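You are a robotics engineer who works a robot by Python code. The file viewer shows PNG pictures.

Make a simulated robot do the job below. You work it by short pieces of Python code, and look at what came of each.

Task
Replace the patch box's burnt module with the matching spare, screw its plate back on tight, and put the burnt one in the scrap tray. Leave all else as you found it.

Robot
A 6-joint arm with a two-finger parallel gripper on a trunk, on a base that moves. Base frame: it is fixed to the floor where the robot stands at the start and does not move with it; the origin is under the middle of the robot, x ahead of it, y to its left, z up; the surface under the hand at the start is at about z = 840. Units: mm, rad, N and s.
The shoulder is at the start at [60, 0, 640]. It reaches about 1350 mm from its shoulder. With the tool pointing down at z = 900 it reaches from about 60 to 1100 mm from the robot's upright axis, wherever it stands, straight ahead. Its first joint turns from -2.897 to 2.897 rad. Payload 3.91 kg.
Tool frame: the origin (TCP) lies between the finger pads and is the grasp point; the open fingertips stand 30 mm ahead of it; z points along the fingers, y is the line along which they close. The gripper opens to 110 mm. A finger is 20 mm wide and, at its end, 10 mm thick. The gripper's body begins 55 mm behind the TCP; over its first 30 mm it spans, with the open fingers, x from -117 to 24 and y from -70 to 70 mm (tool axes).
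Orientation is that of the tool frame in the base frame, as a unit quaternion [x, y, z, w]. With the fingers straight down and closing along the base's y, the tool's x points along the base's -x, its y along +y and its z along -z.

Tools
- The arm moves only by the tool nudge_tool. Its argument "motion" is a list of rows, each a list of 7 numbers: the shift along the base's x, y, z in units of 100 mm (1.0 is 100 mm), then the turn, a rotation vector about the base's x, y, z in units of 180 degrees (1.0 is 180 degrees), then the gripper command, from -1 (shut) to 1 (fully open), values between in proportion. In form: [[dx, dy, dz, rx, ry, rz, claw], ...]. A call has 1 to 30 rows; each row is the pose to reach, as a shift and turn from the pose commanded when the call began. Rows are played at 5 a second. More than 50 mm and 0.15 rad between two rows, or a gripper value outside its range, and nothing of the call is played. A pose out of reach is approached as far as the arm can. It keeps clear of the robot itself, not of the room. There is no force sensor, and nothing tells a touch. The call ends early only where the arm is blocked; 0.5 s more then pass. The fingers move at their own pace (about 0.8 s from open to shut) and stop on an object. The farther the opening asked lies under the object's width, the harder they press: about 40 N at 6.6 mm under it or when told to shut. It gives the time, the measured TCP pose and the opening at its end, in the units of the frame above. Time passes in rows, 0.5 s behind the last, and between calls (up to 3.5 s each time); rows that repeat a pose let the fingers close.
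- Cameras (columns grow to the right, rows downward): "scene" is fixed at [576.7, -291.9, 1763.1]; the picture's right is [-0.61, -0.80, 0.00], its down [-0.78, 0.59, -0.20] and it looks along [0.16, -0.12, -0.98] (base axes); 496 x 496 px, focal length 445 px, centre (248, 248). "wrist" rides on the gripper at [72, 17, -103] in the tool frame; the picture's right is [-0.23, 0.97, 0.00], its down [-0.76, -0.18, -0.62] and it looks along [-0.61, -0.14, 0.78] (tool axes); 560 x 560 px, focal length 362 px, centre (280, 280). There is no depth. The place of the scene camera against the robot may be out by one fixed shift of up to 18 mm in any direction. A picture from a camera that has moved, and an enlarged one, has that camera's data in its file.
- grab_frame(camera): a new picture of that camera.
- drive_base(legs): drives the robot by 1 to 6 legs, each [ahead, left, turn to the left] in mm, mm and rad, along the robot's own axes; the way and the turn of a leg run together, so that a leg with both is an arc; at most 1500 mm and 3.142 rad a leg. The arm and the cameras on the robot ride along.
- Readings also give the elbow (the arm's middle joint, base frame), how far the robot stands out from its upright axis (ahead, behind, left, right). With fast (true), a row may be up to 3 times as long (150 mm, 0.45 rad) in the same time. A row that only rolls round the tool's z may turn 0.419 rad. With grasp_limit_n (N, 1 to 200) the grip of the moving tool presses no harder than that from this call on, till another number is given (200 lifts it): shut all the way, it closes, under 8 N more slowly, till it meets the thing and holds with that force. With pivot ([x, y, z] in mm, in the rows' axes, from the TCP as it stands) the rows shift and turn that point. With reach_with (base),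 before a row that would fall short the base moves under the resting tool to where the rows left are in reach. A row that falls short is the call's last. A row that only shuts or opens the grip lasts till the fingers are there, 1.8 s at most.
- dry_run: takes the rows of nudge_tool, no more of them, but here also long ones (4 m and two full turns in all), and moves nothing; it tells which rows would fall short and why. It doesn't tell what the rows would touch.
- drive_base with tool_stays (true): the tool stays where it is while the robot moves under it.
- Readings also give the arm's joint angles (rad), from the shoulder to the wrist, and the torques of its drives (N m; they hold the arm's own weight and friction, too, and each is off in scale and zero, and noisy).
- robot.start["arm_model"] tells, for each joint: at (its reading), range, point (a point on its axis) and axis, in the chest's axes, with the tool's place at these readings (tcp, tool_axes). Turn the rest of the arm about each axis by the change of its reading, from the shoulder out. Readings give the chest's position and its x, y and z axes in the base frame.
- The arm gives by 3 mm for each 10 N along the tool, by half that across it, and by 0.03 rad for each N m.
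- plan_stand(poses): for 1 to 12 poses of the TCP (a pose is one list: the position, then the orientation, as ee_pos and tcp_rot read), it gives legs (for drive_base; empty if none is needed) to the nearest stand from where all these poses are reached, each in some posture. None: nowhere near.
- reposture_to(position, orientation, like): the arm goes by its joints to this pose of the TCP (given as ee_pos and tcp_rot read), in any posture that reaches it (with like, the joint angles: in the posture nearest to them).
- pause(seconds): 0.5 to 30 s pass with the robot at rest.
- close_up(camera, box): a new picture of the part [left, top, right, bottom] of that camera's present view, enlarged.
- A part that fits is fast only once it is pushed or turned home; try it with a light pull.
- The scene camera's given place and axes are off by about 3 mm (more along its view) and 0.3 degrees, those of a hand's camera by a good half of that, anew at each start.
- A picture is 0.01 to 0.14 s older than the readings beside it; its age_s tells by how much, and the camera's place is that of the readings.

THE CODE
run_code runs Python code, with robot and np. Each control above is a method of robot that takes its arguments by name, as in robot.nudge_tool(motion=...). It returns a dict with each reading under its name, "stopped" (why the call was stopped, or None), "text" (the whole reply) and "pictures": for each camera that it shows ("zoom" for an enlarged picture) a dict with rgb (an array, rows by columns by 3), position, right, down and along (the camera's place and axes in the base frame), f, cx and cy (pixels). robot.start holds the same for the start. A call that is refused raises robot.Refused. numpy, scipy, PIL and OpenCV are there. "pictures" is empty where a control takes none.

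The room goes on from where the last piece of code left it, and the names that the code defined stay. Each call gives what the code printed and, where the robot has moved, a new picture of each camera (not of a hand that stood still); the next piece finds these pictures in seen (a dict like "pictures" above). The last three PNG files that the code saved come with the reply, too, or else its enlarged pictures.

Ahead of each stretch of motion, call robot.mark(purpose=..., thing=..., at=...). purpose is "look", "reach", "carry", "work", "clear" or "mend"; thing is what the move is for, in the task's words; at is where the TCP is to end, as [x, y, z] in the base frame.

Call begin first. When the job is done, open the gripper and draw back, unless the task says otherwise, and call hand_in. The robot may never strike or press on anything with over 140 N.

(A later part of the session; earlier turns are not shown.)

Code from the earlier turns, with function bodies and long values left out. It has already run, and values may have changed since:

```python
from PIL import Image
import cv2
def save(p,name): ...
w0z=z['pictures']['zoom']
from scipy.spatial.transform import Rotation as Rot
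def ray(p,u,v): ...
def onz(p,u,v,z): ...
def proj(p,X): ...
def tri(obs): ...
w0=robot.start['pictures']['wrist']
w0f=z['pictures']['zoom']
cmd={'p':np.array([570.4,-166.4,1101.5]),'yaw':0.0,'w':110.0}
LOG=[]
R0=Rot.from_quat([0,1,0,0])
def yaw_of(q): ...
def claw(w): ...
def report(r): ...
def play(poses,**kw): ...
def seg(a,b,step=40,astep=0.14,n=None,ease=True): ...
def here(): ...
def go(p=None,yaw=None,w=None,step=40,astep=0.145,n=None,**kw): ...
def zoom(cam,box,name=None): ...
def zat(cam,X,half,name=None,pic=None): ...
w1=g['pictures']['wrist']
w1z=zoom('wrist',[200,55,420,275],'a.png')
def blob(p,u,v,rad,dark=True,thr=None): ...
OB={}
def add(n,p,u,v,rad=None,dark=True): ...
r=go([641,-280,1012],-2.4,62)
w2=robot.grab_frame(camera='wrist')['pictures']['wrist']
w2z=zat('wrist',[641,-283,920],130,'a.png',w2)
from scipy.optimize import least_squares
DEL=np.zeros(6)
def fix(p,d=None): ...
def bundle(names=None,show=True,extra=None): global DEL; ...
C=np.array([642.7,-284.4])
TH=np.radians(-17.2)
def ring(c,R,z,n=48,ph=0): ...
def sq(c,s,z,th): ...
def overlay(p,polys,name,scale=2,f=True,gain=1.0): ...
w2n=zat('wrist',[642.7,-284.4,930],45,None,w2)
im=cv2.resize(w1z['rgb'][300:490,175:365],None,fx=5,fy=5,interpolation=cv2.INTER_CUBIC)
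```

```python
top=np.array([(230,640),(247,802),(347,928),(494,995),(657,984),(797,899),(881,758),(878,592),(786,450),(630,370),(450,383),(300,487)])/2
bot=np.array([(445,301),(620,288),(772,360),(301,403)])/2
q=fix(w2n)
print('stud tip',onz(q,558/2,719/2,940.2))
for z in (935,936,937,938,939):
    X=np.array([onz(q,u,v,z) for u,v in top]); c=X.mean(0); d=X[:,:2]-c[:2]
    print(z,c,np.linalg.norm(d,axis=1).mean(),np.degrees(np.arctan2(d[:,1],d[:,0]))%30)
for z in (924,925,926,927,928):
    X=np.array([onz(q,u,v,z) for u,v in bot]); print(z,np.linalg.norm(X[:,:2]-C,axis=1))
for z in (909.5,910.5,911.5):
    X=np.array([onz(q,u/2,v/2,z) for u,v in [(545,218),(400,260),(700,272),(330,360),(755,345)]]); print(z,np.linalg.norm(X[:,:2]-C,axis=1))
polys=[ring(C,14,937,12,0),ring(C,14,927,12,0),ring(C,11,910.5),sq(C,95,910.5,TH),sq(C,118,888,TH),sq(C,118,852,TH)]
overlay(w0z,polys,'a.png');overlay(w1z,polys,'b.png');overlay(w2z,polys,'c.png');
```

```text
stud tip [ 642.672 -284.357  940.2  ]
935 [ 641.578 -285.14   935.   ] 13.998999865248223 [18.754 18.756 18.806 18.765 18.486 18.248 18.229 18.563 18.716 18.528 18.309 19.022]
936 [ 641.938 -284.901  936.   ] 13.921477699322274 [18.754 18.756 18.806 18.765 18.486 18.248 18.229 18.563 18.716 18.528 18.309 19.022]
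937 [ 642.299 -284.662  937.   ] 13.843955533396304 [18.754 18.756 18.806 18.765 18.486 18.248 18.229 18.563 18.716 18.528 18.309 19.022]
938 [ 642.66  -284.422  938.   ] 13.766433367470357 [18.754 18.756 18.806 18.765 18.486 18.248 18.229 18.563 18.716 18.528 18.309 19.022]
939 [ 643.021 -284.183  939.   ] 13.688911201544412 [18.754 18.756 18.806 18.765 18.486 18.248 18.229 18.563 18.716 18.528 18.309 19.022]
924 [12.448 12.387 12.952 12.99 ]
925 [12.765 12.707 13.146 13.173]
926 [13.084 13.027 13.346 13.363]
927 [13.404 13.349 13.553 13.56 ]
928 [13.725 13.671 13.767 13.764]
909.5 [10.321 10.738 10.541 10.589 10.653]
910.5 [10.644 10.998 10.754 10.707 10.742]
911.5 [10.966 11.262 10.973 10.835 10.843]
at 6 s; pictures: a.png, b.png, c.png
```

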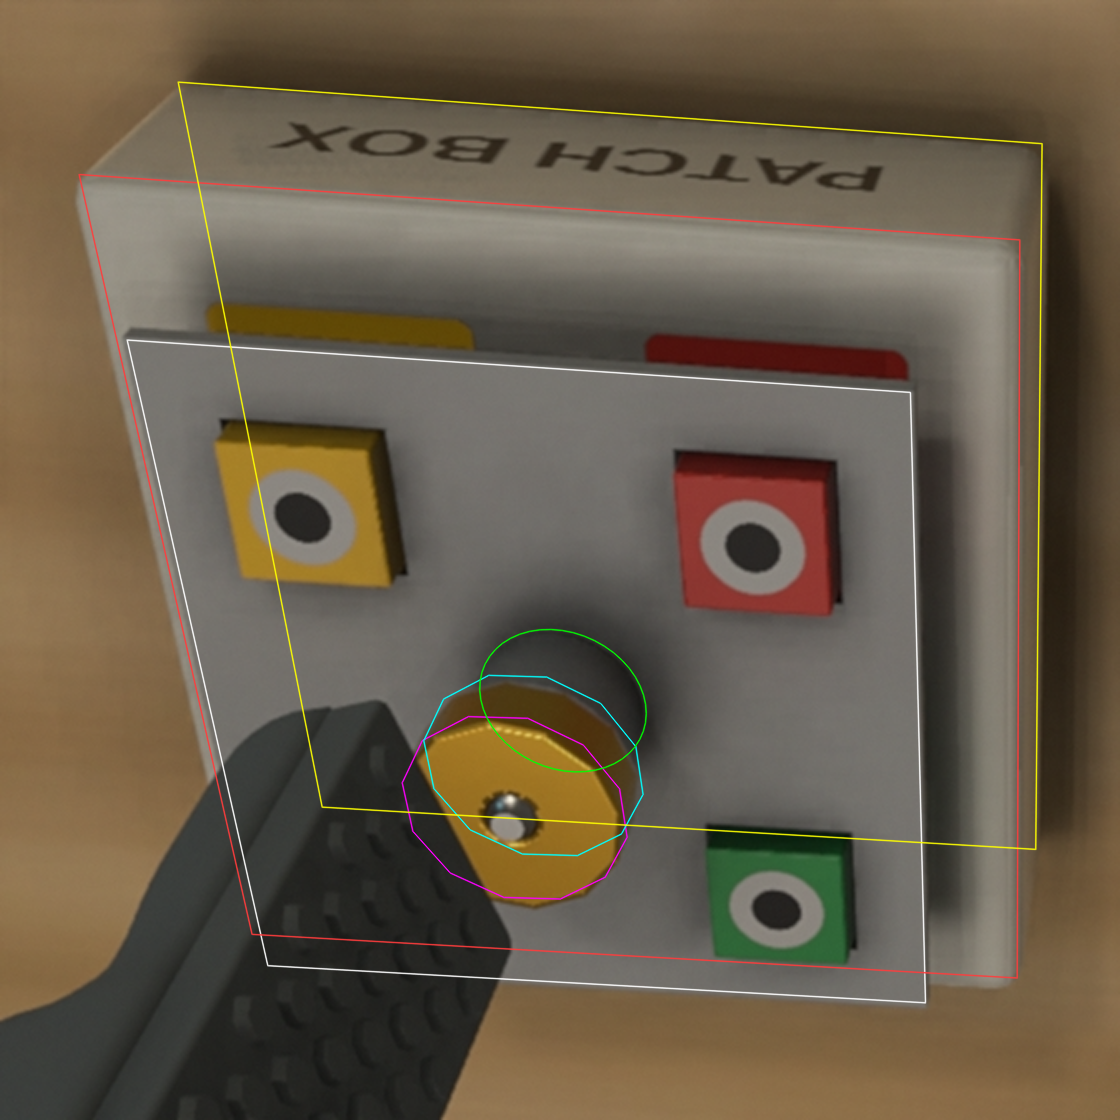

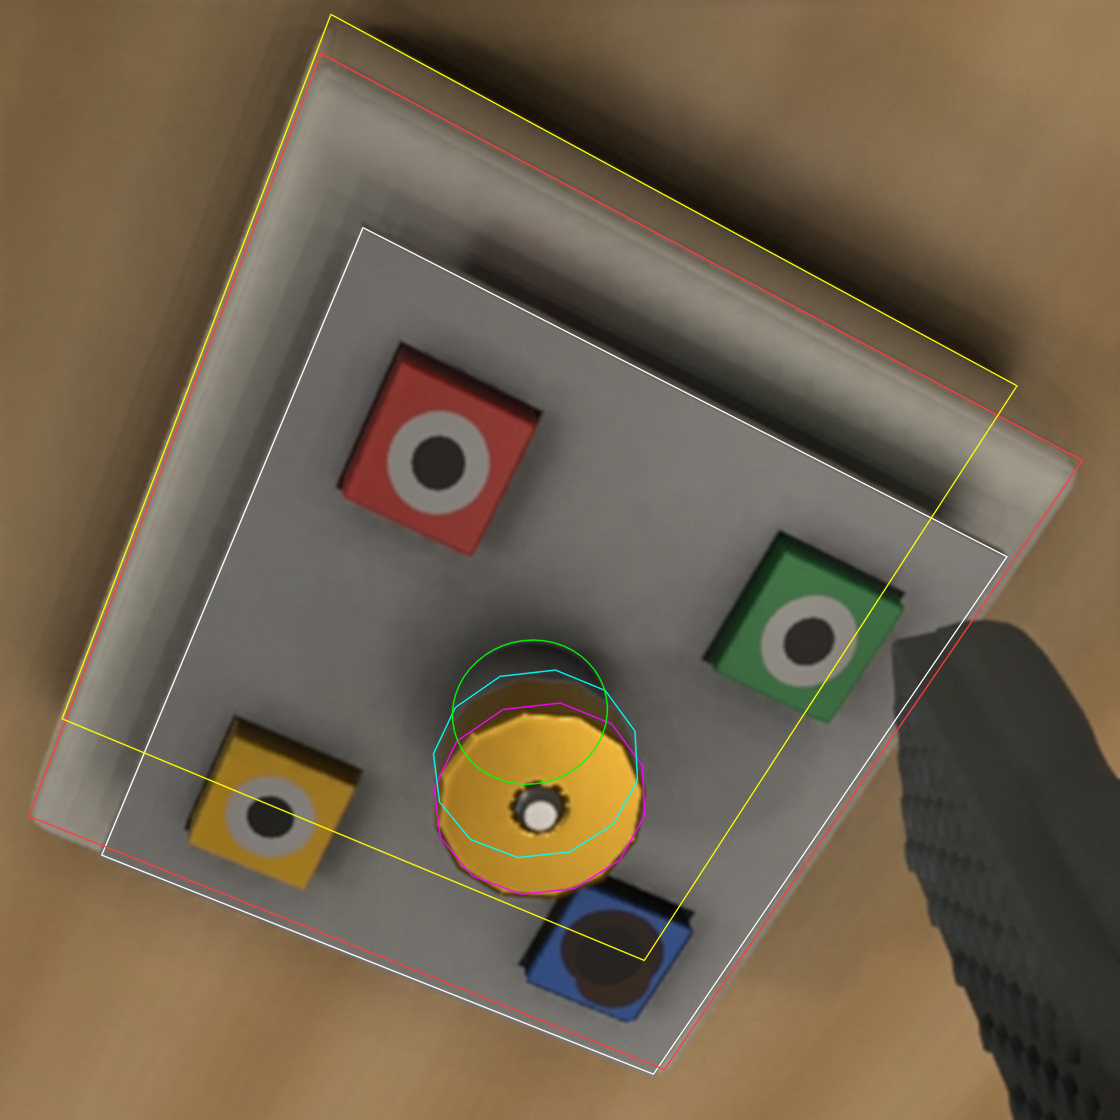

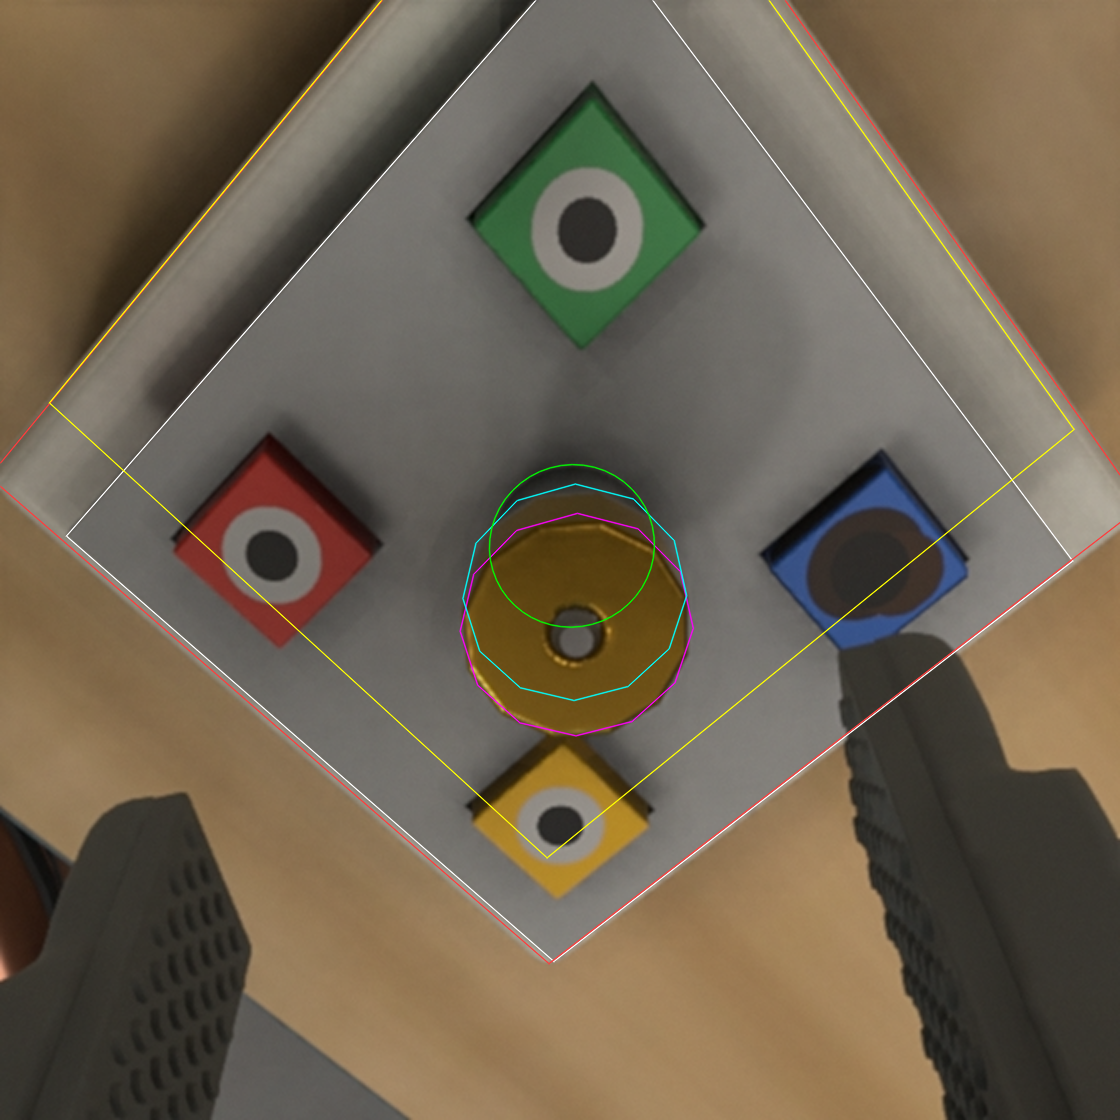

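```python
def tool_of(p):
    # tool pose implied by a wrist picture's given camera pose
    Rc=np.stack([p['right'],p['down'],p['along']],1); Rt=Rc@RC0.T
    return np.array(p['position'])-Rt@PC0,Rt
Rt0=R0.as_matrix(); Rc0=np.stack([w0['right'],w0['down'],w0['along']],1)
print(Rt0.T@Rc0, Rt0.T@(np.array(w0['position'])-np.array(robot.start['ee_pos'])))
RC0=Rt0.T@Rc0; PC0=np.array([72.,17,-103])
def ray_tool(p,u,v):
    o,d=ray(fix(p),u,v); t,Rt=tool_of(p); return Rt.T@(o-t),Rt.T@d
def on_tool(p,u,v,ax,val):
    o,d=ray_tool(p,u,v); return o+d*(val-o[ax])/d[ax]
print(on_tool(w0f,47,80,1,55),on_tool(w0f,50,238,1,55))
print(on_tool(w2z,94,397,1,-31.2),on_tool(w2z,125,473,1,-31.2),on_tool(w2z,419,325,1,31.2))
print(tool_of(w2z)[0],tool_of(w1z)[0],tool_of(w0z)[0])
Y0=np.radians(-176.4)
a=(np.array([642.7,-284.4,980]),Y0,44); b=(np.array([642.7,-284.4,958.8]),Y0,44)
r=play(seg(here(),a,40,0.145)+seg(a,b,8,0.145))
w3=robot.grab_frame(camera='wrist')['pictures']['wrist']
w3z=zat('wrist',[642.7,-284.4,933],90,None,w3)
overlay(w3z,[ring(C,13.8,938,12,np.radians(18.6)),ring(C,13.8,928,12,np.radians(18.6)),ring(C,2,940.2)],'a.png');
```

```text
[[-0.227 -0.762 -0.606]
 [ 0.974 -0.178 -0.142]
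 [ 0.    -0.623  0.782]] [  73.3   16.8 -104.6]
[10.484 55.    30.529] [-8.84  55.    29.612]
[  9.352 -31.2    31.838] [ -8.824 -31.2    31.561] [13.457 31.2   24.32 ]
[ 639.62  -278.826 1012.666] [ 620.098 -249.39  1051.198] [ 569.099 -166.601 1103.107]
t 8.5 stopped None pos [644.2, -284.6, 958.4] err [ 1.5 -0.2 -0.4] yaw -3.079 err -0.0048 tilt mrad [-1.998 -0.058] w 44.5
   j [0.454, 0.089, 0.0, 1.674, 0.002, 1.374, 2.628] tq [0.94, -30.39, -0.23, -22.28, 0.12, 0.23, -0.13]
at 9 s; pictures: scene, wrist, a.png
```

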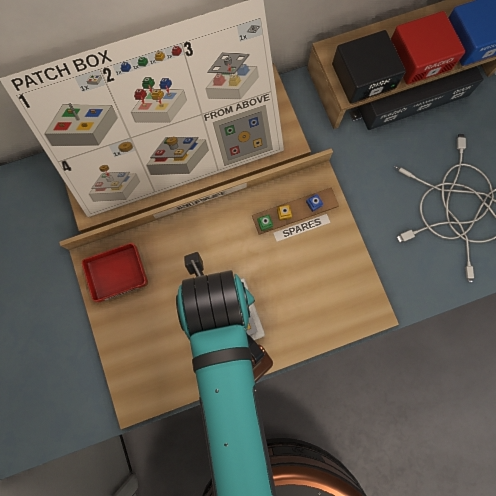

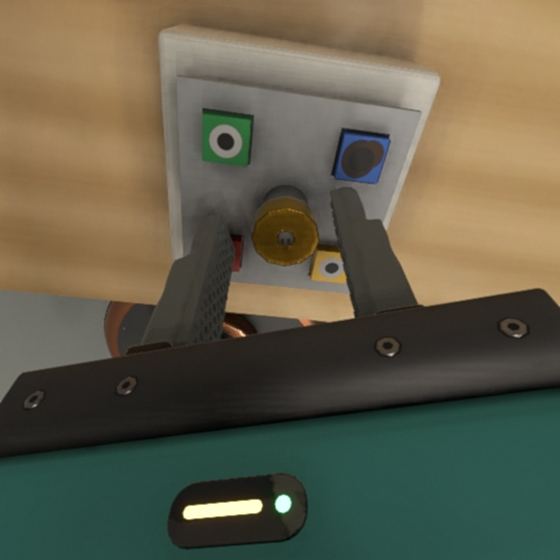

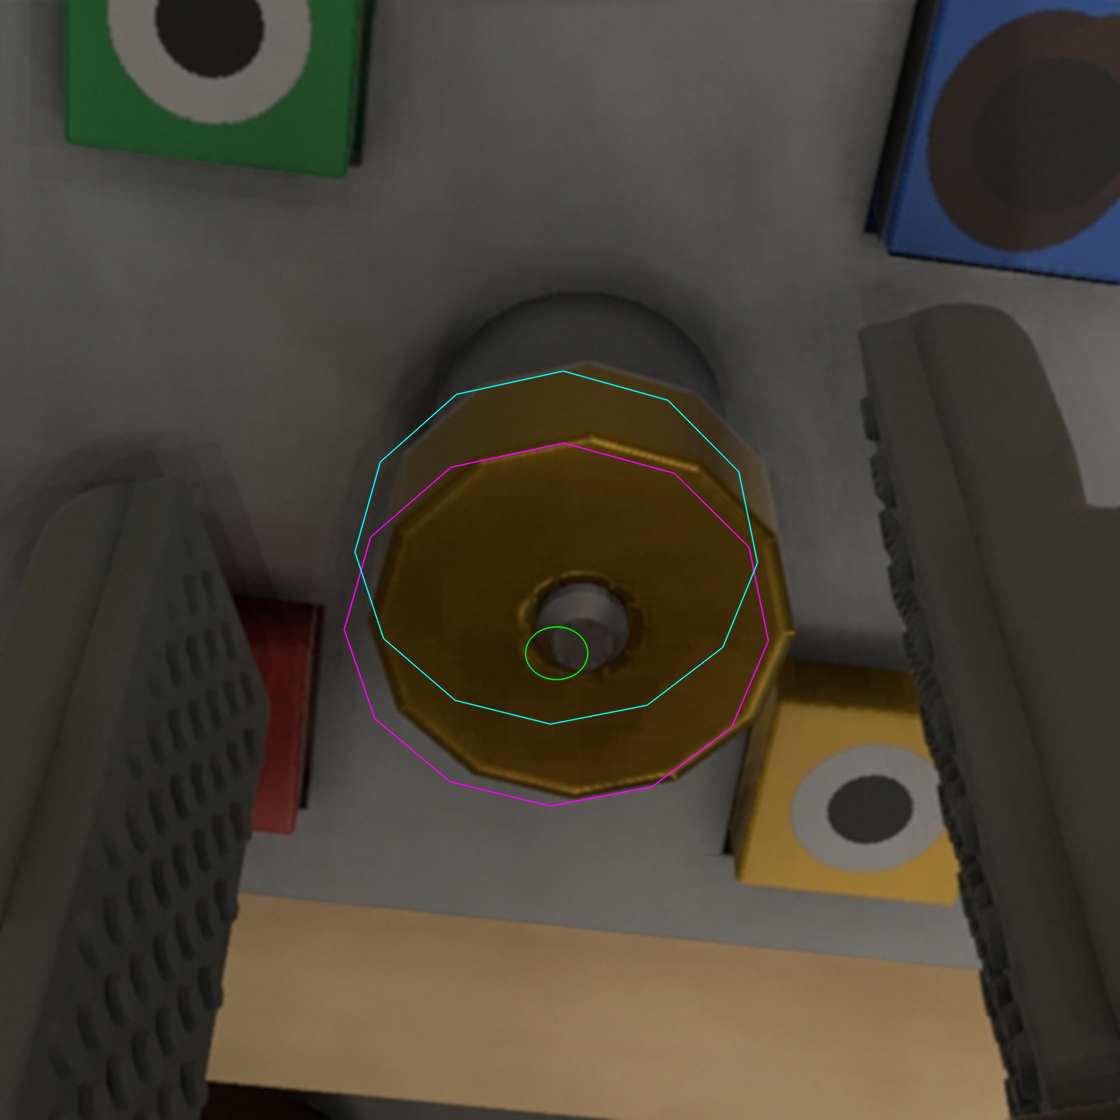

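```python
print(r['text'])
for p,(c,rr) in zip([w1,w2,w3],LOG):
    t,Rt=tool_of(p); print('cam-implied',t,'read',rr['ee_pos'],'cmd',c['p'],'rotvec err',Rot.from_matrix(Rt@Rot.from_quat(rr['tcp_rot']).as_matrix().T).as_rotvec()*1000, 'tilt',Rt[:2,2]*1000)
    print('    cam in read tool',Rot.from_quat(rr['tcp_rot']).inv().apply(np.array(p['position'])-rr['ee_pos']))
print(w3['position'],w3z['position'],robot.grab_frame(camera='wrist')['pictures']['wrist']['position'])
print(seen['wrist']['position'])
w3b=zoom('wrist',[150,15,450,315],'a.png')
```

```text
time_s: 8.5
ee_pos: [644.2, -284.6, 958.4]
tcp_rot: [1.0, 0.029, 0.001, 0.0]
gripper_width: 44.5
joint angles: [0.454, 0.089, 0.0, 1.674, 0.002, 1.374, 2.628]
joint torques: [0.94, -30.39, -0.23, -22.28, 0.12, 0.23, -0.13]
elbow: [148.0, -40.3, 1226.6]
joints allow a turn about the tool's z of: [0.349, -5.585]
robot x, y, heading: [0.8, 2.2, -0.001]
stands out: [745.0, 305.0, 305.0, 345.0]
chest position: [62.2, -0.7, 639.3]
chest axes: [[1.0, 0.0, -0.0032], [0.0, 1.0, 0.0011], [0.0032, -0.0011, 1.0]]
cam-implied [ 620.098 -249.39  1051.198] read [618.9, -250.7, 1050.6] cmd [ 622. -250. 1050.] rotvec err [ 0.52  -3.2    1.489] tilt [-1.723  3.88 ]
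    cam in read tool [  72.893   18.154 -103.603]
cam-implied [ 639.62  -278.826 1012.666] read [638.4, -280.1, 1012.5] cmd [ 638.3 -280.3 1012.5] rotvec err [0.19  1.176 0.771] tilt [-1.162  0.107]
    cam in read tool [  73.85    16.911 -103.1  ]
cam-implied [ 644.749 -283.815  959.94 ] read [644.2, -284.6, 958.4] cmd [ 642.7 -284.4  958.8] rotvec err [ 0.969 -0.311  1.707] tilt [2.252 1.029]
    cam in read tool [  72.591   16.228 -104.554]
[ 717.4 -296.6 1063.1] [ 717.4 -296.6 1063.1] [ 717.4 -296.6 1063.1]
[ 717.4 -296.6 1063.1]
at 9 s; pictures: a.png
```

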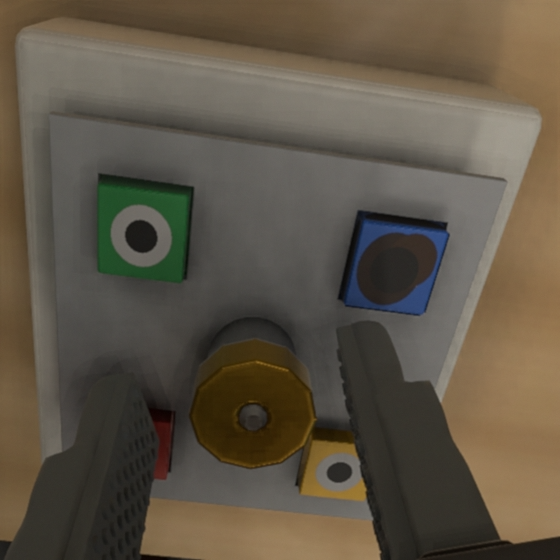

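```python
print(add('g',w3b,141,236,26),add('y',w3b,339,472,18))
add('stud',w3z,584/2,645/2); add('pg',w3b,50,115); add('pb',w3b,505,181)
# views: keyed by given camera position
VIEWS={}
def key(p): return tuple(np.round(p['position'],1))+tuple(np.round(p['along'],4))
def reg(p,rr,c):
    VIEWS[key(p)]=dict(p=p,read=np.array(rr['ee_pos']),Rr=Rot.from_quat(rr['tcp_rot']).as_matrix(),cmd=None if c is None else np.array(c[0],float),yaw=None if c is None else c[1],x=np.zeros(6))
off=np.array([-2.7,-0.3,0.5])
reg(w0,robot.start,(np.array([570.4,-166.4,1101.5])+off,0)); reg(w1,LOG[0][1],(np.array([622,-250,1050])+off,-1.2)); reg(w2,LOG[1][1],(np.array([641,-280,1012])+off,-2.4)); reg(w3,LOG[2][1],([642.7,-284.4,958.8],Y0))
for p in (w0z,w1z,w2z,w2n,w3z,w3b,w0f): print(key(p) in VIEWS)
PC0=np.array([73.2,17.0,-104.0])
def fix(p,d=None,x=None):
    d=DEL if d is None else d
    if x is None: x=VIEWS[key(p)]['x'] if key(p) in VIEWS else np.zeros(6)
    t,Rt=tool_of(p); t=t+x[:3]; Rt=Rot.from_rotvec(x[3:]).as_matrix()@Rt
    Rc=Rt@RC0; q=dict(p); q['position']=t+Rt@PC0+Rc@d[:3]; R2=Rc@Rot.from_rotvec(d[3:]).as_matrix()
    q['right'],q['down'],q['along']=R2.T; q['t']=t; q['Rt']=Rt; return q
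def ray_tool(p,u,v):
    q=fix(p); o,d=ray(q,u,v); return q['Rt'].T@(o-q['t']),q['Rt'].T@d
def bundle(show=True):
    global DEL,OFF
    names=[n for n in OB if len(OB[n])>1]; ks=list(VIEWS)
    X0=np.concatenate([tri([(fix(p),u,v) for p,u,v in OB[n]])[0] for n in names]); nv=len(ks)
    def res(x):
        d=x[:6];o=x[6:9];xs={k:x[9+6*i:15+6*i] for i,k in enumerate(ks)};out=[d[:3]/1.8,d[3:]/0.003,o/2]
        Q={}
        for k in ks:
            V=VIEWS[k];q=fix(V['p'],d,xs[k]);Q[k]=q
            out+=[xs[k][:3]/0.6,xs[k][3:]/0.0015,(q['t']-V['read'])/0.6,Rot.from_matrix(q['Rt']@V['Rr'].T).as_rotvec()/0.0015]
            if V['cmd'] is not None: out.append((q['t']-V['cmd']-o)/1.0)
        for i,n in enumerate(names):
            X=x[9+6*nv+3*i:12+6*nv+3*i]
            for p,u,v in OB[n]:
                q=dict(Q[key(p)],f=p['f'],cx=p['cx'],cy=p['cy']); dist=np.linalg.norm(X-q['position'])
                out.append((proj(q,X)-[u,v])*dist/p['f']/(0.3 if n[0]=='p' else 0.15))
        return np.concatenate(out)
    x0=np.r_[DEL,0,0,0,np.concatenate([VIEWS[k]['x'] for k in ks]),X0]
    s=least_squares(res,x0,x_scale=np.r_[1,1,1,.003,.003,.003,1,1,1,np.tile([1,1,1,.003,.003,.003],nv),np.ones(len(X0))])
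    DEL=s.x[:6];OFF=s.x[6:9]
    for i,k in enumerate(ks): VIEWS[k]['x']=s.x[9+6*i:15+6*i]
    P={n:s.x[9+6*nv+3*i:12+6*nv+3*i] for i,n in enumerate(names)}
    if show:
        print('DEL',DEL[:3],DEL[3:]*1000,'OFF',OFF,'rms',np.sqrt(np.mean(s.fun**2)))
        for k in ks:
            q=fix(VIEWS[k]['p']); print(' view',q['t'],'-cmd',None if VIEWS[k]['cmd'] is None else q['t']-VIEWS[k]['cmd'],'tilt',q['Rt'][:2,2]*1000)
        for n in names: print(n,P[n],tri([(fix(p),u,v) for p,u,v in OB[n]])[1])
    return P
P=bundle()
q=fix(w3); print('stud in tool',q['Rt'].T@(P['stud']-q['t']))
print(on_tool(w0f,47,80,1,55),on_tool(w0f,50,238,1,55))
print(on_tool(w3z,185/2,478/2,1,-22.2),on_tool(w3z,268/2,705/2,1,-22.2),on_tool(w3z,860/2,332/2,1,22.2))
print(on_tool(w3z,185/2,478/2,2,30),on_tool(w3z,268/2,705/2,2,30),on_tool(w3z,860/2,332/2,2,30))
```

```text
(np.float64(141.25941676792223), np.float64(236.48055893074118)) (np.float64(339.45533498759306), np.float64(472.4429280397022))
True
True
True
True
True
True
True
DEL [ 0.314 -1.507 -1.211] [ 5.026 -1.908  2.06 ] OFF [ 1.049  0.113 -0.197] rms 0.6765230862229826
 view [ 569.747 -166.75  1101.607] -cmd [ 2.047 -0.05  -0.393] tilt [-0.569 -0.069]
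 view [ 620.082 -250.404 1050.581] -cmd [ 0.782 -0.104  0.081] tilt [-3.207  3.25 ]
 view [ 639.008 -280.423 1012.206] -cmd [ 0.708 -0.123 -0.294] tilt [-0.022  0.193]
 view [ 643.622 -283.641  958.567] -cmd [ 0.922  0.759 -0.233] tilt [1.901 0.573]
g [ 677.452 -267.251  913.324] [0.02, 0.04, 0.07, 0.07]
r [ 623.777 -250.369  913.349] [0.07, 0.1, 0.05]
y [ 606.865 -304.06   913.213] [0.07, 0.1, 0.08, 0.05]
stud [ 642.082 -285.603  937.866] [0.04, 0.11, 0.26, 0.18]
pr [ 610.571 -225.456  907.29 ] [0.27, 0.25, 0.06]
py [ 581.729 -316.691  907.696] [0.06, 0.58, 0.52]
pg [ 702.412 -254.011  907.01 ] [0.08, 0.1, 0.11]
pb [ 673.656 -345.636  908.129] [0.63, 0.44, 0.25]
stud in tool [-1.695  1.878 20.697]
[11.229 55.    30.053] [-8.282 55.    29.402]
[ 10.966 -22.2    30.306] [ -7.271 -22.2    29.828] [20.357 22.2   10.552]
[ 11.111 -22.109  30.   ] [ -7.377 -22.251  30.   ] [11.079 22.955 30.   ]
at 9 s; pictures: none, as the robot has not moved
```

```python
fL=zoom('wrist',[170,195,265,290]); fR=zoom('wrist',[305,175,400,270])
def show(p,name,gain=2.0,scale=2): Image.fromarray(cv2.resize(np.clip(p['rgb']*gain,0,255).astype(np.uint8),None,fx=scale,fy=scale,interpolation=cv2.INTER_CUBIC)).save(name)
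show(fL,'a.png'); show(fR,'b.png'); show(w0f,'c.png')
```

```text
at 9 s; pictures: a.png, b.png, c.png
```

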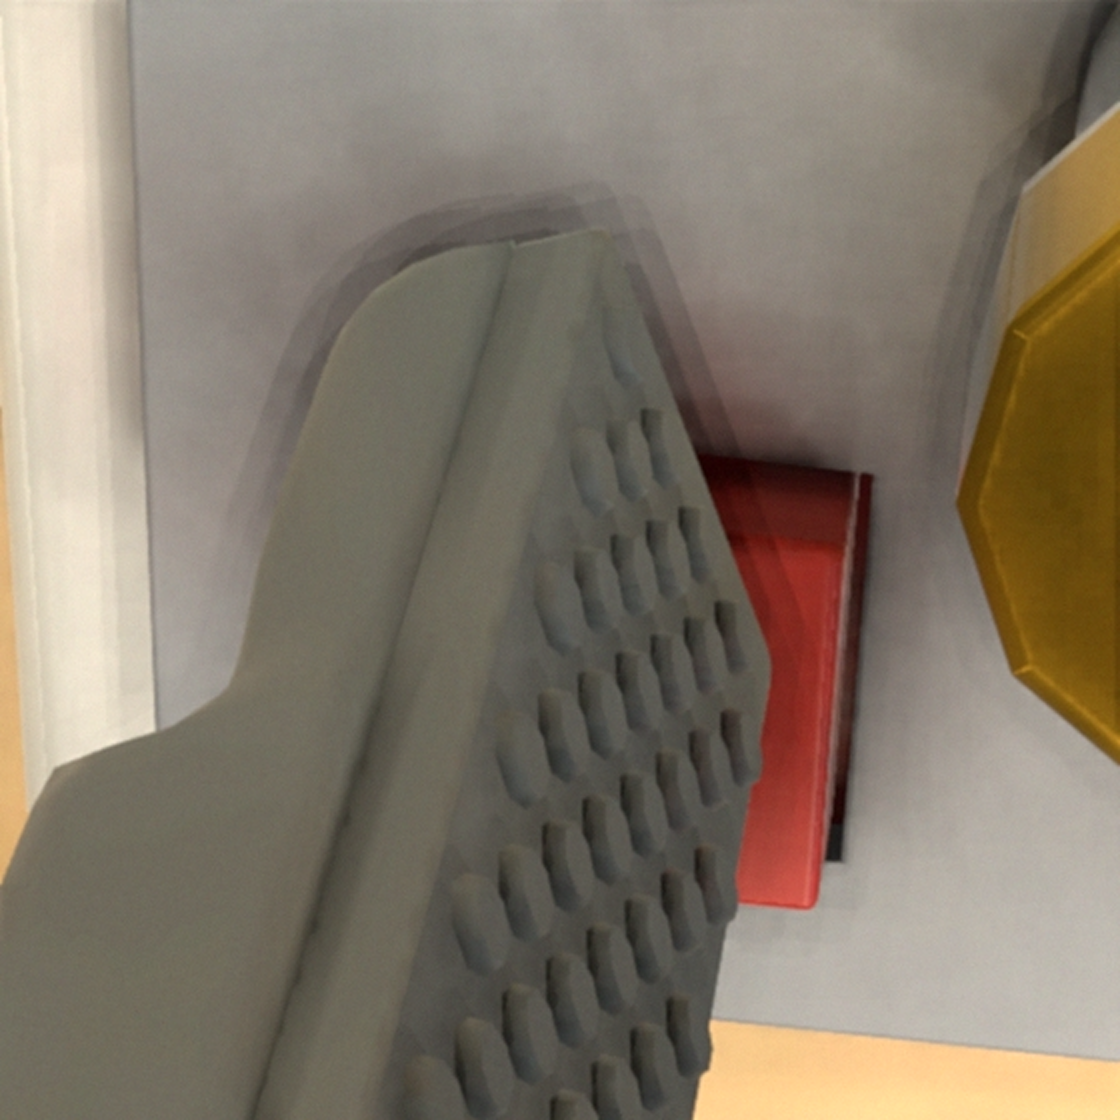

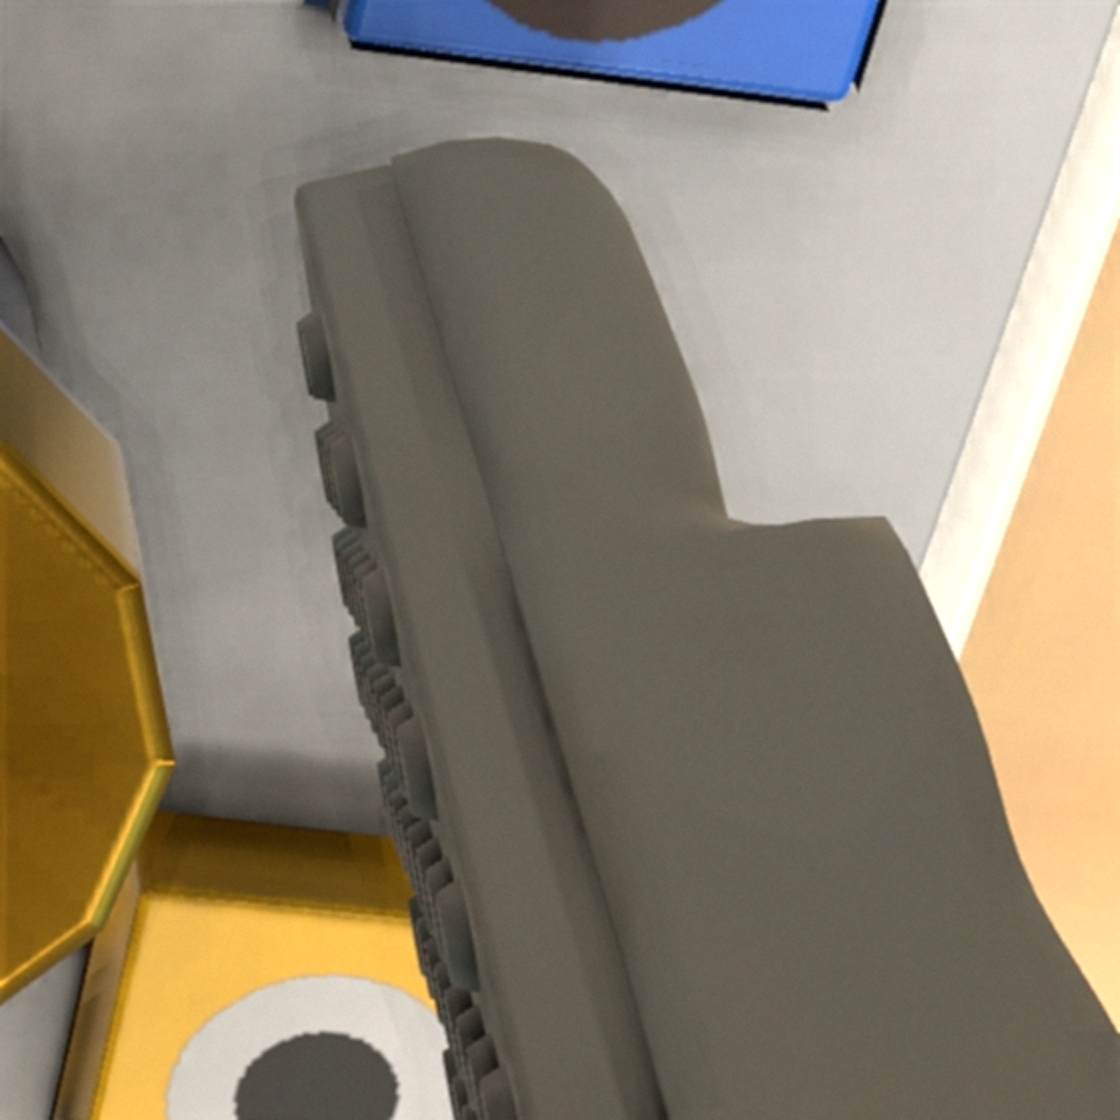

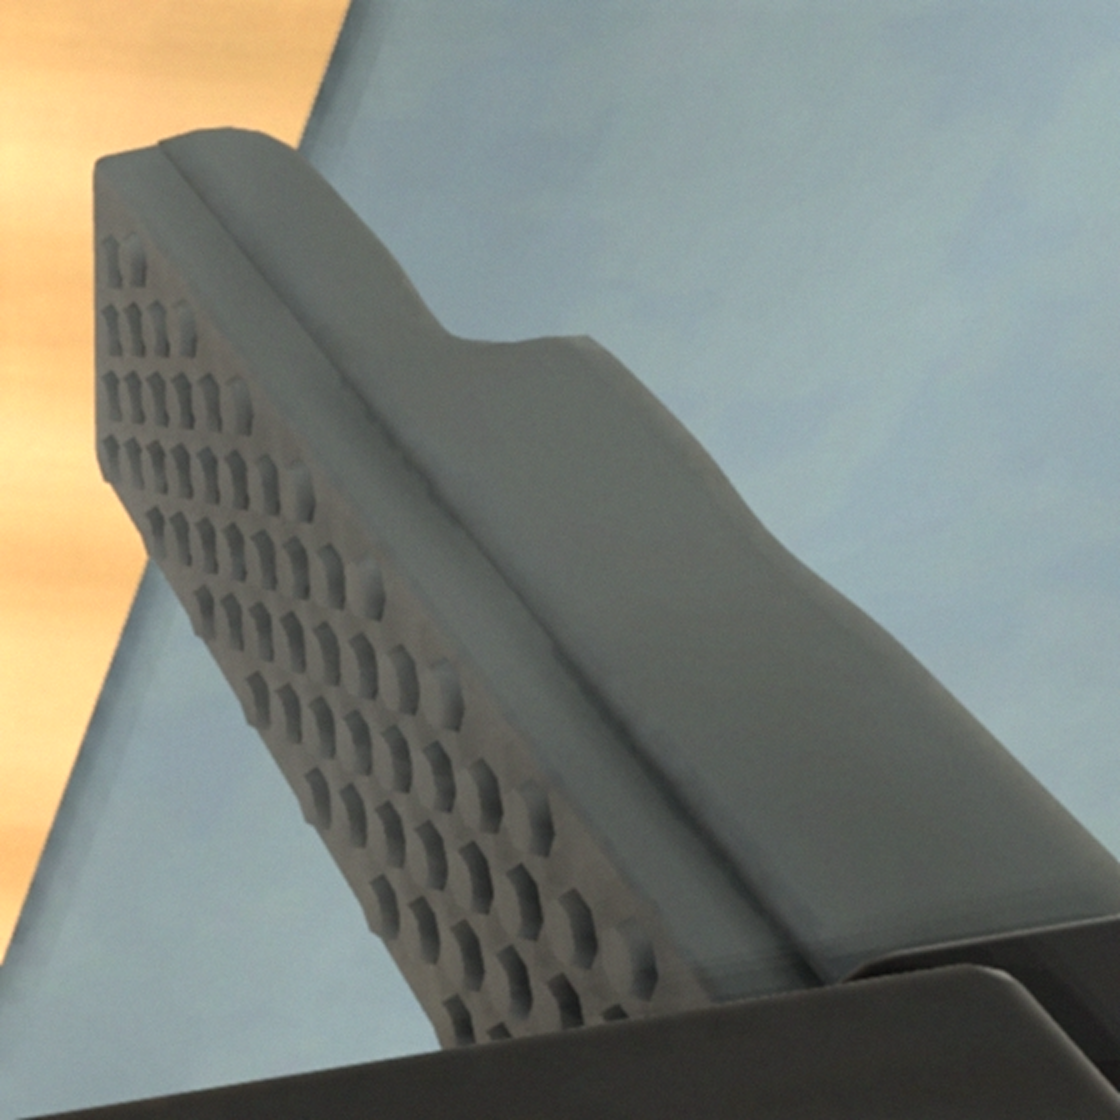

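```python
FO=[(fL,303,115,1,-1,44.3),(fL,385.5,331,-1,-1,44.3),(fR,147.5,94.5,1,1,44.3),(w0f,47,81,1,1,109.9),(w0f,48.5,228,-1,1,109.9),
    (w2z,94,397,1,-1,62.3),(w2z,125,473,-1,-1,62.3),(w2z,419,325,1,1,62.3),(w1z,447,320,1,1,80.4),(w0z,191,351,1,-1,109.9),(w0z,255,472,-1,-1,109.9)]
FP=np.array([9.3,0.3,30.])
def projtool(p,X,d=None):
    d=DEL if d is None else d
    R2=RC0@Rot.from_rotvec(d[3:]).as_matrix()
    return proj(dict(p,position=PC0+RC0@d[:3],right=R2[:,0],down=R2[:,1],along=R2[:,2]),X)
def bundle(show=True,verbose=True):
    global DEL,OFF,FP
    names=[n for n in OB if len(OB[n])>1]; ks=list(VIEWS)
    X0=np.concatenate([tri([(fix(p),u,v) for p,u,v in OB[n]])[0] for n in names]); nv=len(ks)
    def res(x):
        d=x[:6];o=x[6:9];fp=x[-3:];xs={k:x[9+6*i:15+6*i] for i,k in enumerate(ks)};out=[d[:3]/1.8,d[3:]/0.003,o/2,(fp-[9.3,.3,30])/0.5]
        Q={}
        for k in ks:
            V=VIEWS[k];q=fix(V['p'],d,xs[k]);Q[k]=q
            out+=[xs[k][:3]/0.6,xs[k][3:]/0.0015,(q['t']-V['read'])/0.6,Rot.from_matrix(q['Rt']@V['Rr'].T).as_rotvec()/0.0015]
            if V['cmd'] is not None: out.append((q['t']-V['cmd']-o)/1.0)
        for p,u,v,sx,sy,w in FO:
            out.append((projtool(p,[sx*fp[0],sy*(w/2+fp[1]),fp[2]],d)-[u,v])*150/p['f']/0.3)
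        for i,n in enumerate(names):
            X=x[9+6*nv+3*i:12+6*nv+3*i]
            for p,u,v in OB[n]:
                q=dict(Q[key(p)],f=p['f'],cx=p['cx'],cy=p['cy']); dist=np.linalg.norm(X-q['position'])
                out.append((proj(q,X)-[u,v])*dist/p['f']/(0.3 if n[0]=='p' else 0.15))
        return np.concatenate(out)
    x0=np.r_[DEL,0,0,0,np.concatenate([VIEWS[k]['x'] for k in ks]),X0,FP]
    s=least_squares(res,x0,x_scale=np.r_[1,1,1,.003,.003,.003,1,1,1,np.tile([1,1,1,.003,.003,.003],nv),np.ones(len(X0)+3)],max_nfev=15)
    DEL=s.x[:6];OFF=s.x[6:9];FP=s.x[-3:]
    for i,k in enumerate(ks): VIEWS[k]['x']=s.x[9+6*i:15+6*i]
    P={n:s.x[9+6*nv+3*i:12+6*nv+3*i] for i,n in enumerate(names)}
    if show:
        print('DEL',DEL[:3],DEL[3:]*1000,'OFF',OFF,'FP',FP,'rms',np.sqrt(np.mean(s.fun**2)))
        for k in ks:
            q=fix(VIEWS[k]['p']); print(' view',q['t'],'-cmd',None if VIEWS[k]['cmd'] is None else q['t']-VIEWS[k]['cmd'],'tilt',q['Rt'][:2,2]*1000)
        for n in names: print(n,P[n],tri([(fix(p),u,v) for p,u,v in OB[n]])[1])
    return P
P=bundle()
for p,u,v,sx,sy,w in FO: print((projtool(p,[sx*FP[0],sy*(w/2+FP[1]),FP[2]])-[u,v])*150/p['f'])
q=fix(w3); print('stud in tool',q['Rt'].T@(P['stud']-q['t']), 'base',P['stud']-q['t'])
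print(np.linalg.norm(P['r']-P['g']),np.linalg.norm(P['r']-P['y']))
```

```text
DEL [ 0.529  0.485 -2.825] [ 5.389 -2.864  2.416] OFF [ 1.049  0.113 -0.197] FP [ 9.438  0.813 30.194] rms 0.6502481763142898
 view [ 569.686 -166.916 1101.559] -cmd [ 1.986 -0.216 -0.441] tilt [-0.641 -0.2  ]
 view [ 620.007 -250.319 1050.537] -cmd [ 0.707 -0.019  0.037] tilt [-3.278  3.348]
 view [ 639.063 -280.338 1012.199] -cmd [ 0.763 -0.038 -0.301] tilt [-0.017  0.232]
 view [ 643.703 -283.645  958.667] -cmd [ 1.003  0.755 -0.133] tilt [1.912 0.536]
g [ 677.218 -267.372  916.512] [0.01, 0.03, 0.06, 0.06]
r [ 623.738 -250.503  916.503] [0.08, 0.1, 0.05]
y [ 606.835 -304.022  916.347] [0.1, 0.11, 0.09, 0.09]
stud [ 641.97  -285.645  940.968] [0.05, 0.11, 0.25, 0.18]
pr [ 610.588 -225.653  910.45 ] [0.3, 0.27, 0.08]
py [ 581.747 -316.623  910.818] [0.09, 0.57, 0.48]
pg [ 702.091 -254.189  910.225] [0.09, 0.1, 0.14]
pb [ 673.369 -345.46   911.324] [0.63, 0.43, 0.25]
[0.076 0.066]
[-0.046 -0.006]
[-0.007  0.001]
[ 0.088 -0.131]
[ 0.079 -0.011]
[-0.081 -0.111]
[0.162 0.136]
[-0.043  0.112]
[-0.109  0.181]
[0.066 0.012]
[ 0.014 -0.061]
stud in tool [-1.884  1.902 17.694] base [ -1.733  -1.999 -17.698]
56.077672272128055 56.125212419505665
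at 9 s; pictures: none, as the robot has not moved
```

```python
sh=np.array([0.9,0.25,-0.15]); cmd['p']+=sh
for V in VIEWS.values(): V['cmd']=V['cmd']+sh
C=np.array([642.0,-285.7]); ZN=959.4
pc=np.array([*C,ZN])
robot.mark(purpose='work',thing="patch box's thumb nut",at=[642.0,-285.7,962])
r=play([(pc,Y0,36),(pc,Y0,0)])
w4=robot.grab_frame(camera='wrist')['pictures']['wrist']; w4z=zoom('wrist',[195,145,375,325]); show(w4z,'a.png',1.5)
r=play([(pc,Y0+0.15,0),(pc,Y0+0.4,0),(pc,Y0+0.6,0)])
w5=robot.grab_frame(camera='wrist')['pictures']['wrist']; w5z=zoom('wrist',[195,145,375,325]); show(w5z,'b.png',1.5)
TH=np.radians(-17.5)
overlay(w5,[sq(C,96,910.5,TH),sq(C,118,889,TH)],'c.png');
```

```text
t 9.2 stopped None pos [641.9, -284.8, 959.3] err [-0.1  0.9 -0.1] yaw -3.079 err -0.0028 tilt mrad [-1.998 -0.06 ] w 25.8
   j [0.457, 0.089, 0.0, 1.674, 0.003, 1.374, 2.623] tq [3.69, -31.88, -0.1, -21.25, -0.46, 0.78, -0.07]
t 10.3 stopped None pos [642.7, -284.8, 958.9] err [ 0.7  0.9 -0.5] yaw -2.479 err -0.0029 tilt mrad [ 1.944 -5.677] w 24.8
   j [0.457, 0.089, 0.0, 1.672, 0.005, 1.381, 2.023] tq [3.75, -30.67, -0.32, -22.99, -0.78, 0.1, -0.16]
at 10 s; pictures: scene, wrist, a.png, b.png, c.png
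```

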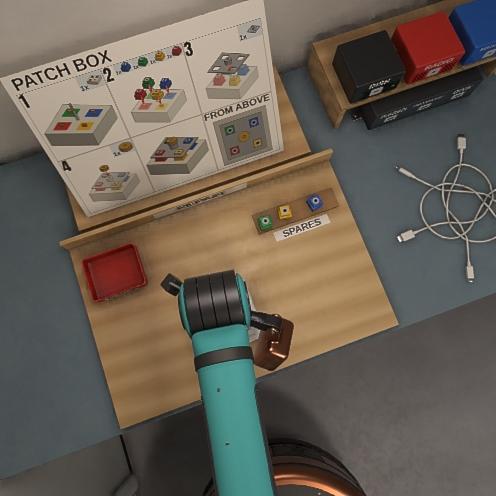

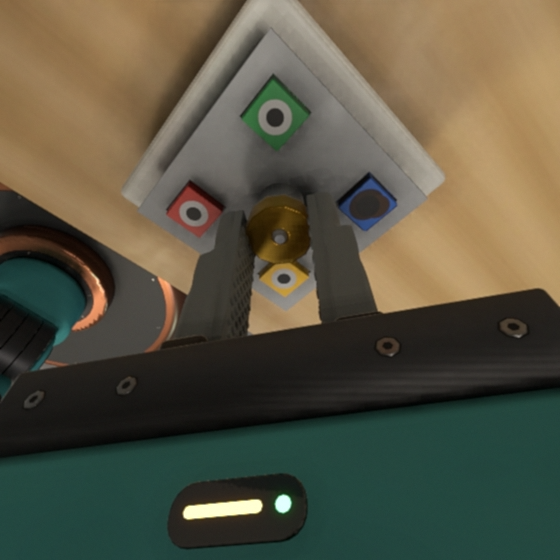

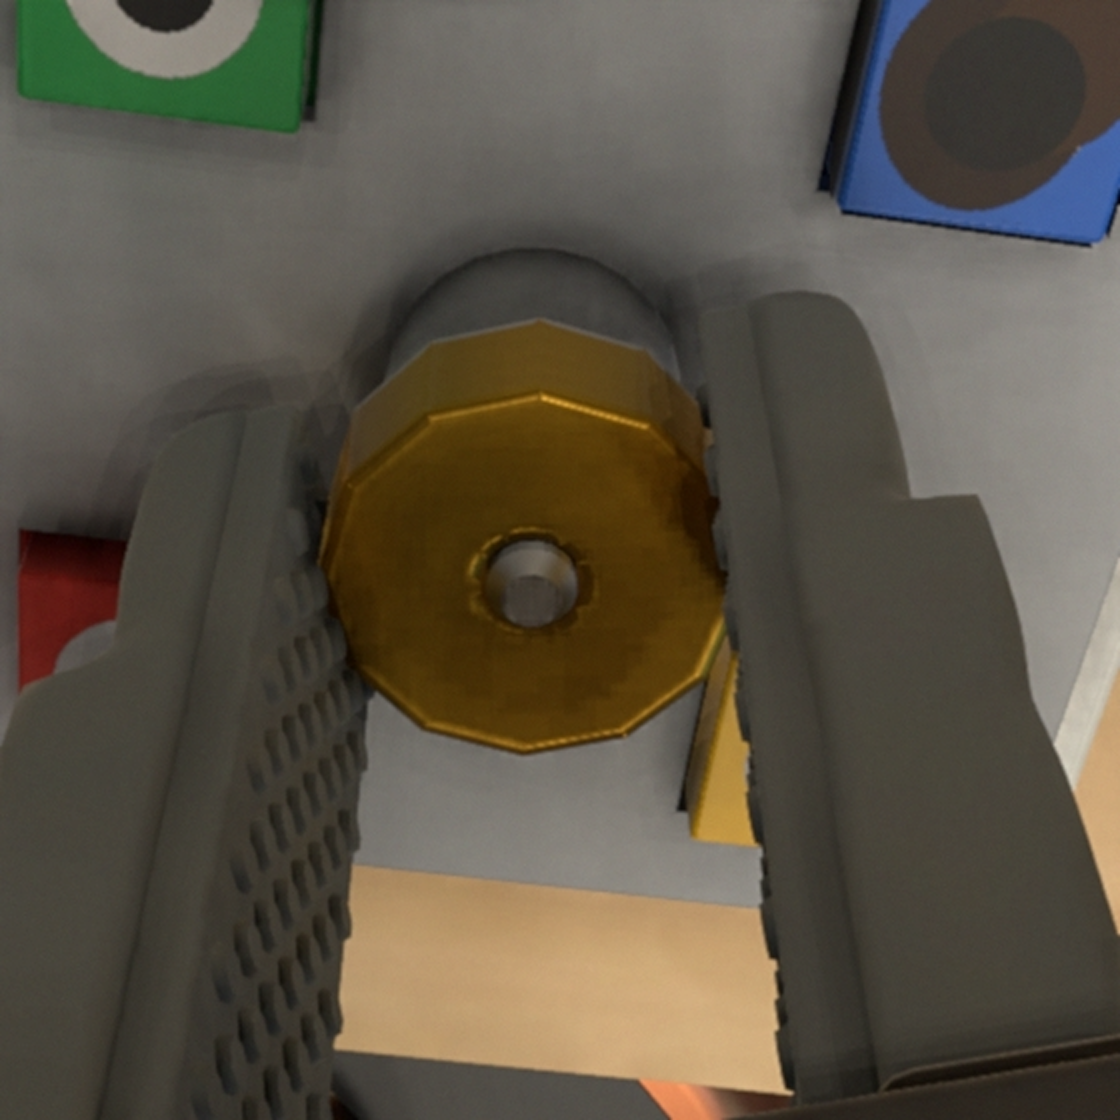

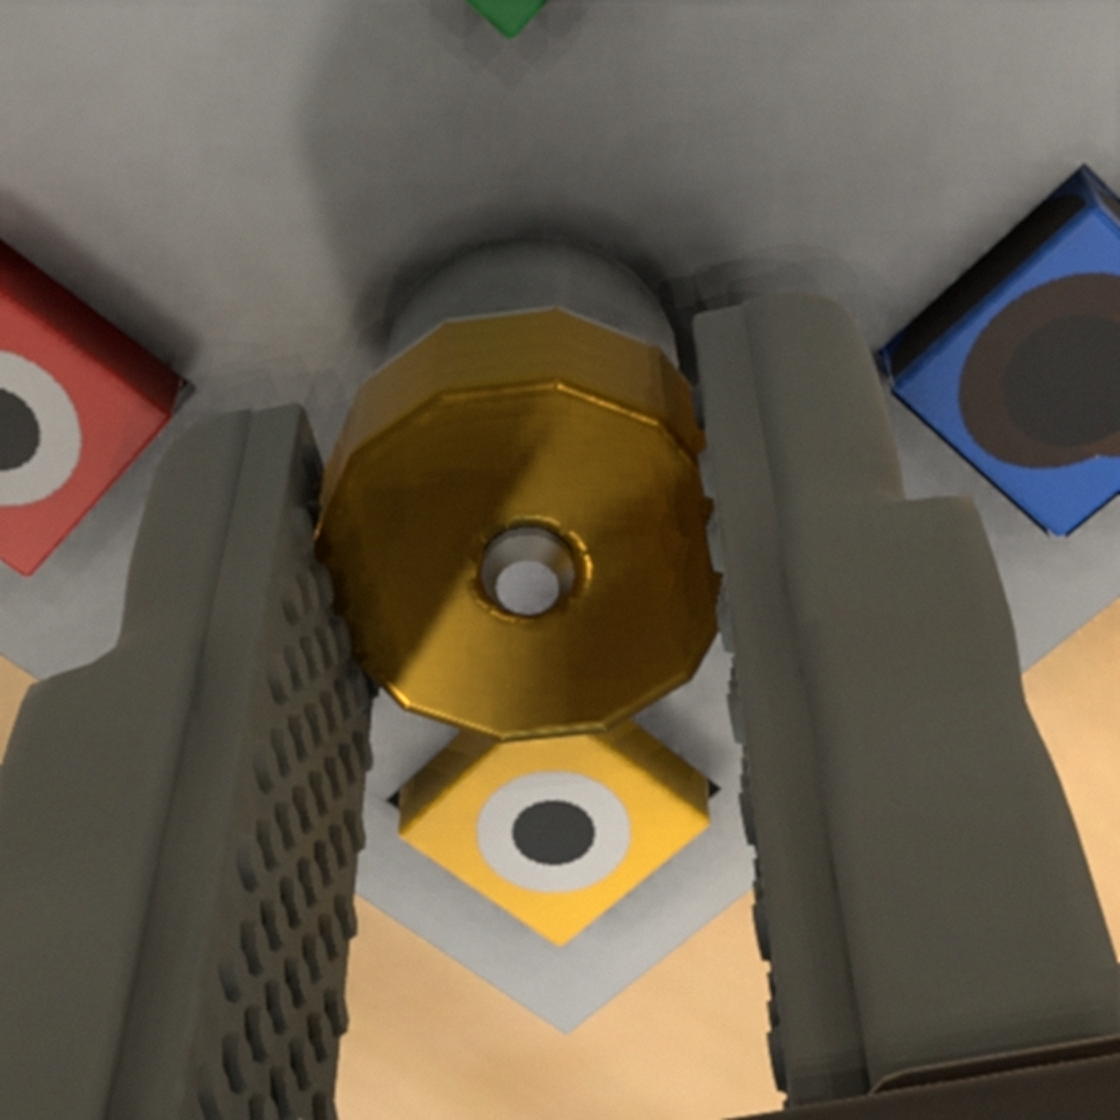

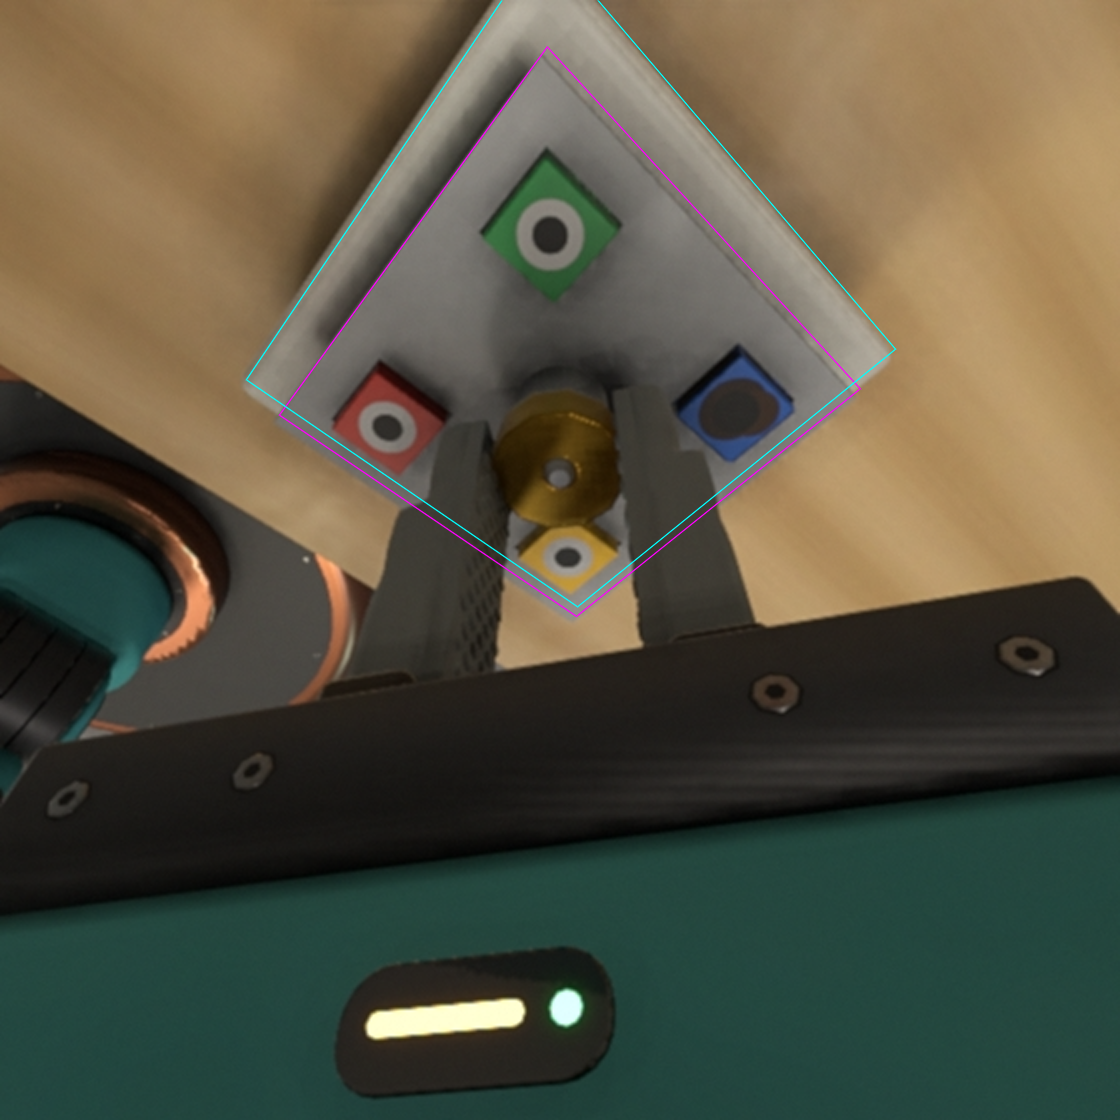

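```python
C=np.array([642.2,-285.1])
Y1=np.radians(143.6)
rows=seg(here(),(np.array([*C,ZN+2.6]),Y1,0),40,0.40)
print(len(rows))
try:
    r=play(rows)
except robot.Refused as e:
    print('refused',e); r=play(rows,fast=True)
w6=robot.grab_frame(camera='wrist')['pictures']['wrist']; w6z=zoom('wrist',[195,145,375,325]); show(w6z,'a.png',1.5)
```

```text
14
t 13.5 stopped None pos [642.0, -285.0, 959.3] err [-0.2  0.1 -2.7] yaw 2.506 err 0.0026 tilt mrad [-0.  0.] w 24.8
   j [0.456, 0.087, 0.0, 1.674, 0.002, 1.375, -2.965] tq [-1.07, -33.11, -0.04, -27.37, 0.66, -0.4, -0.07]
at 13 s; pictures: scene, wrist, a.png
```

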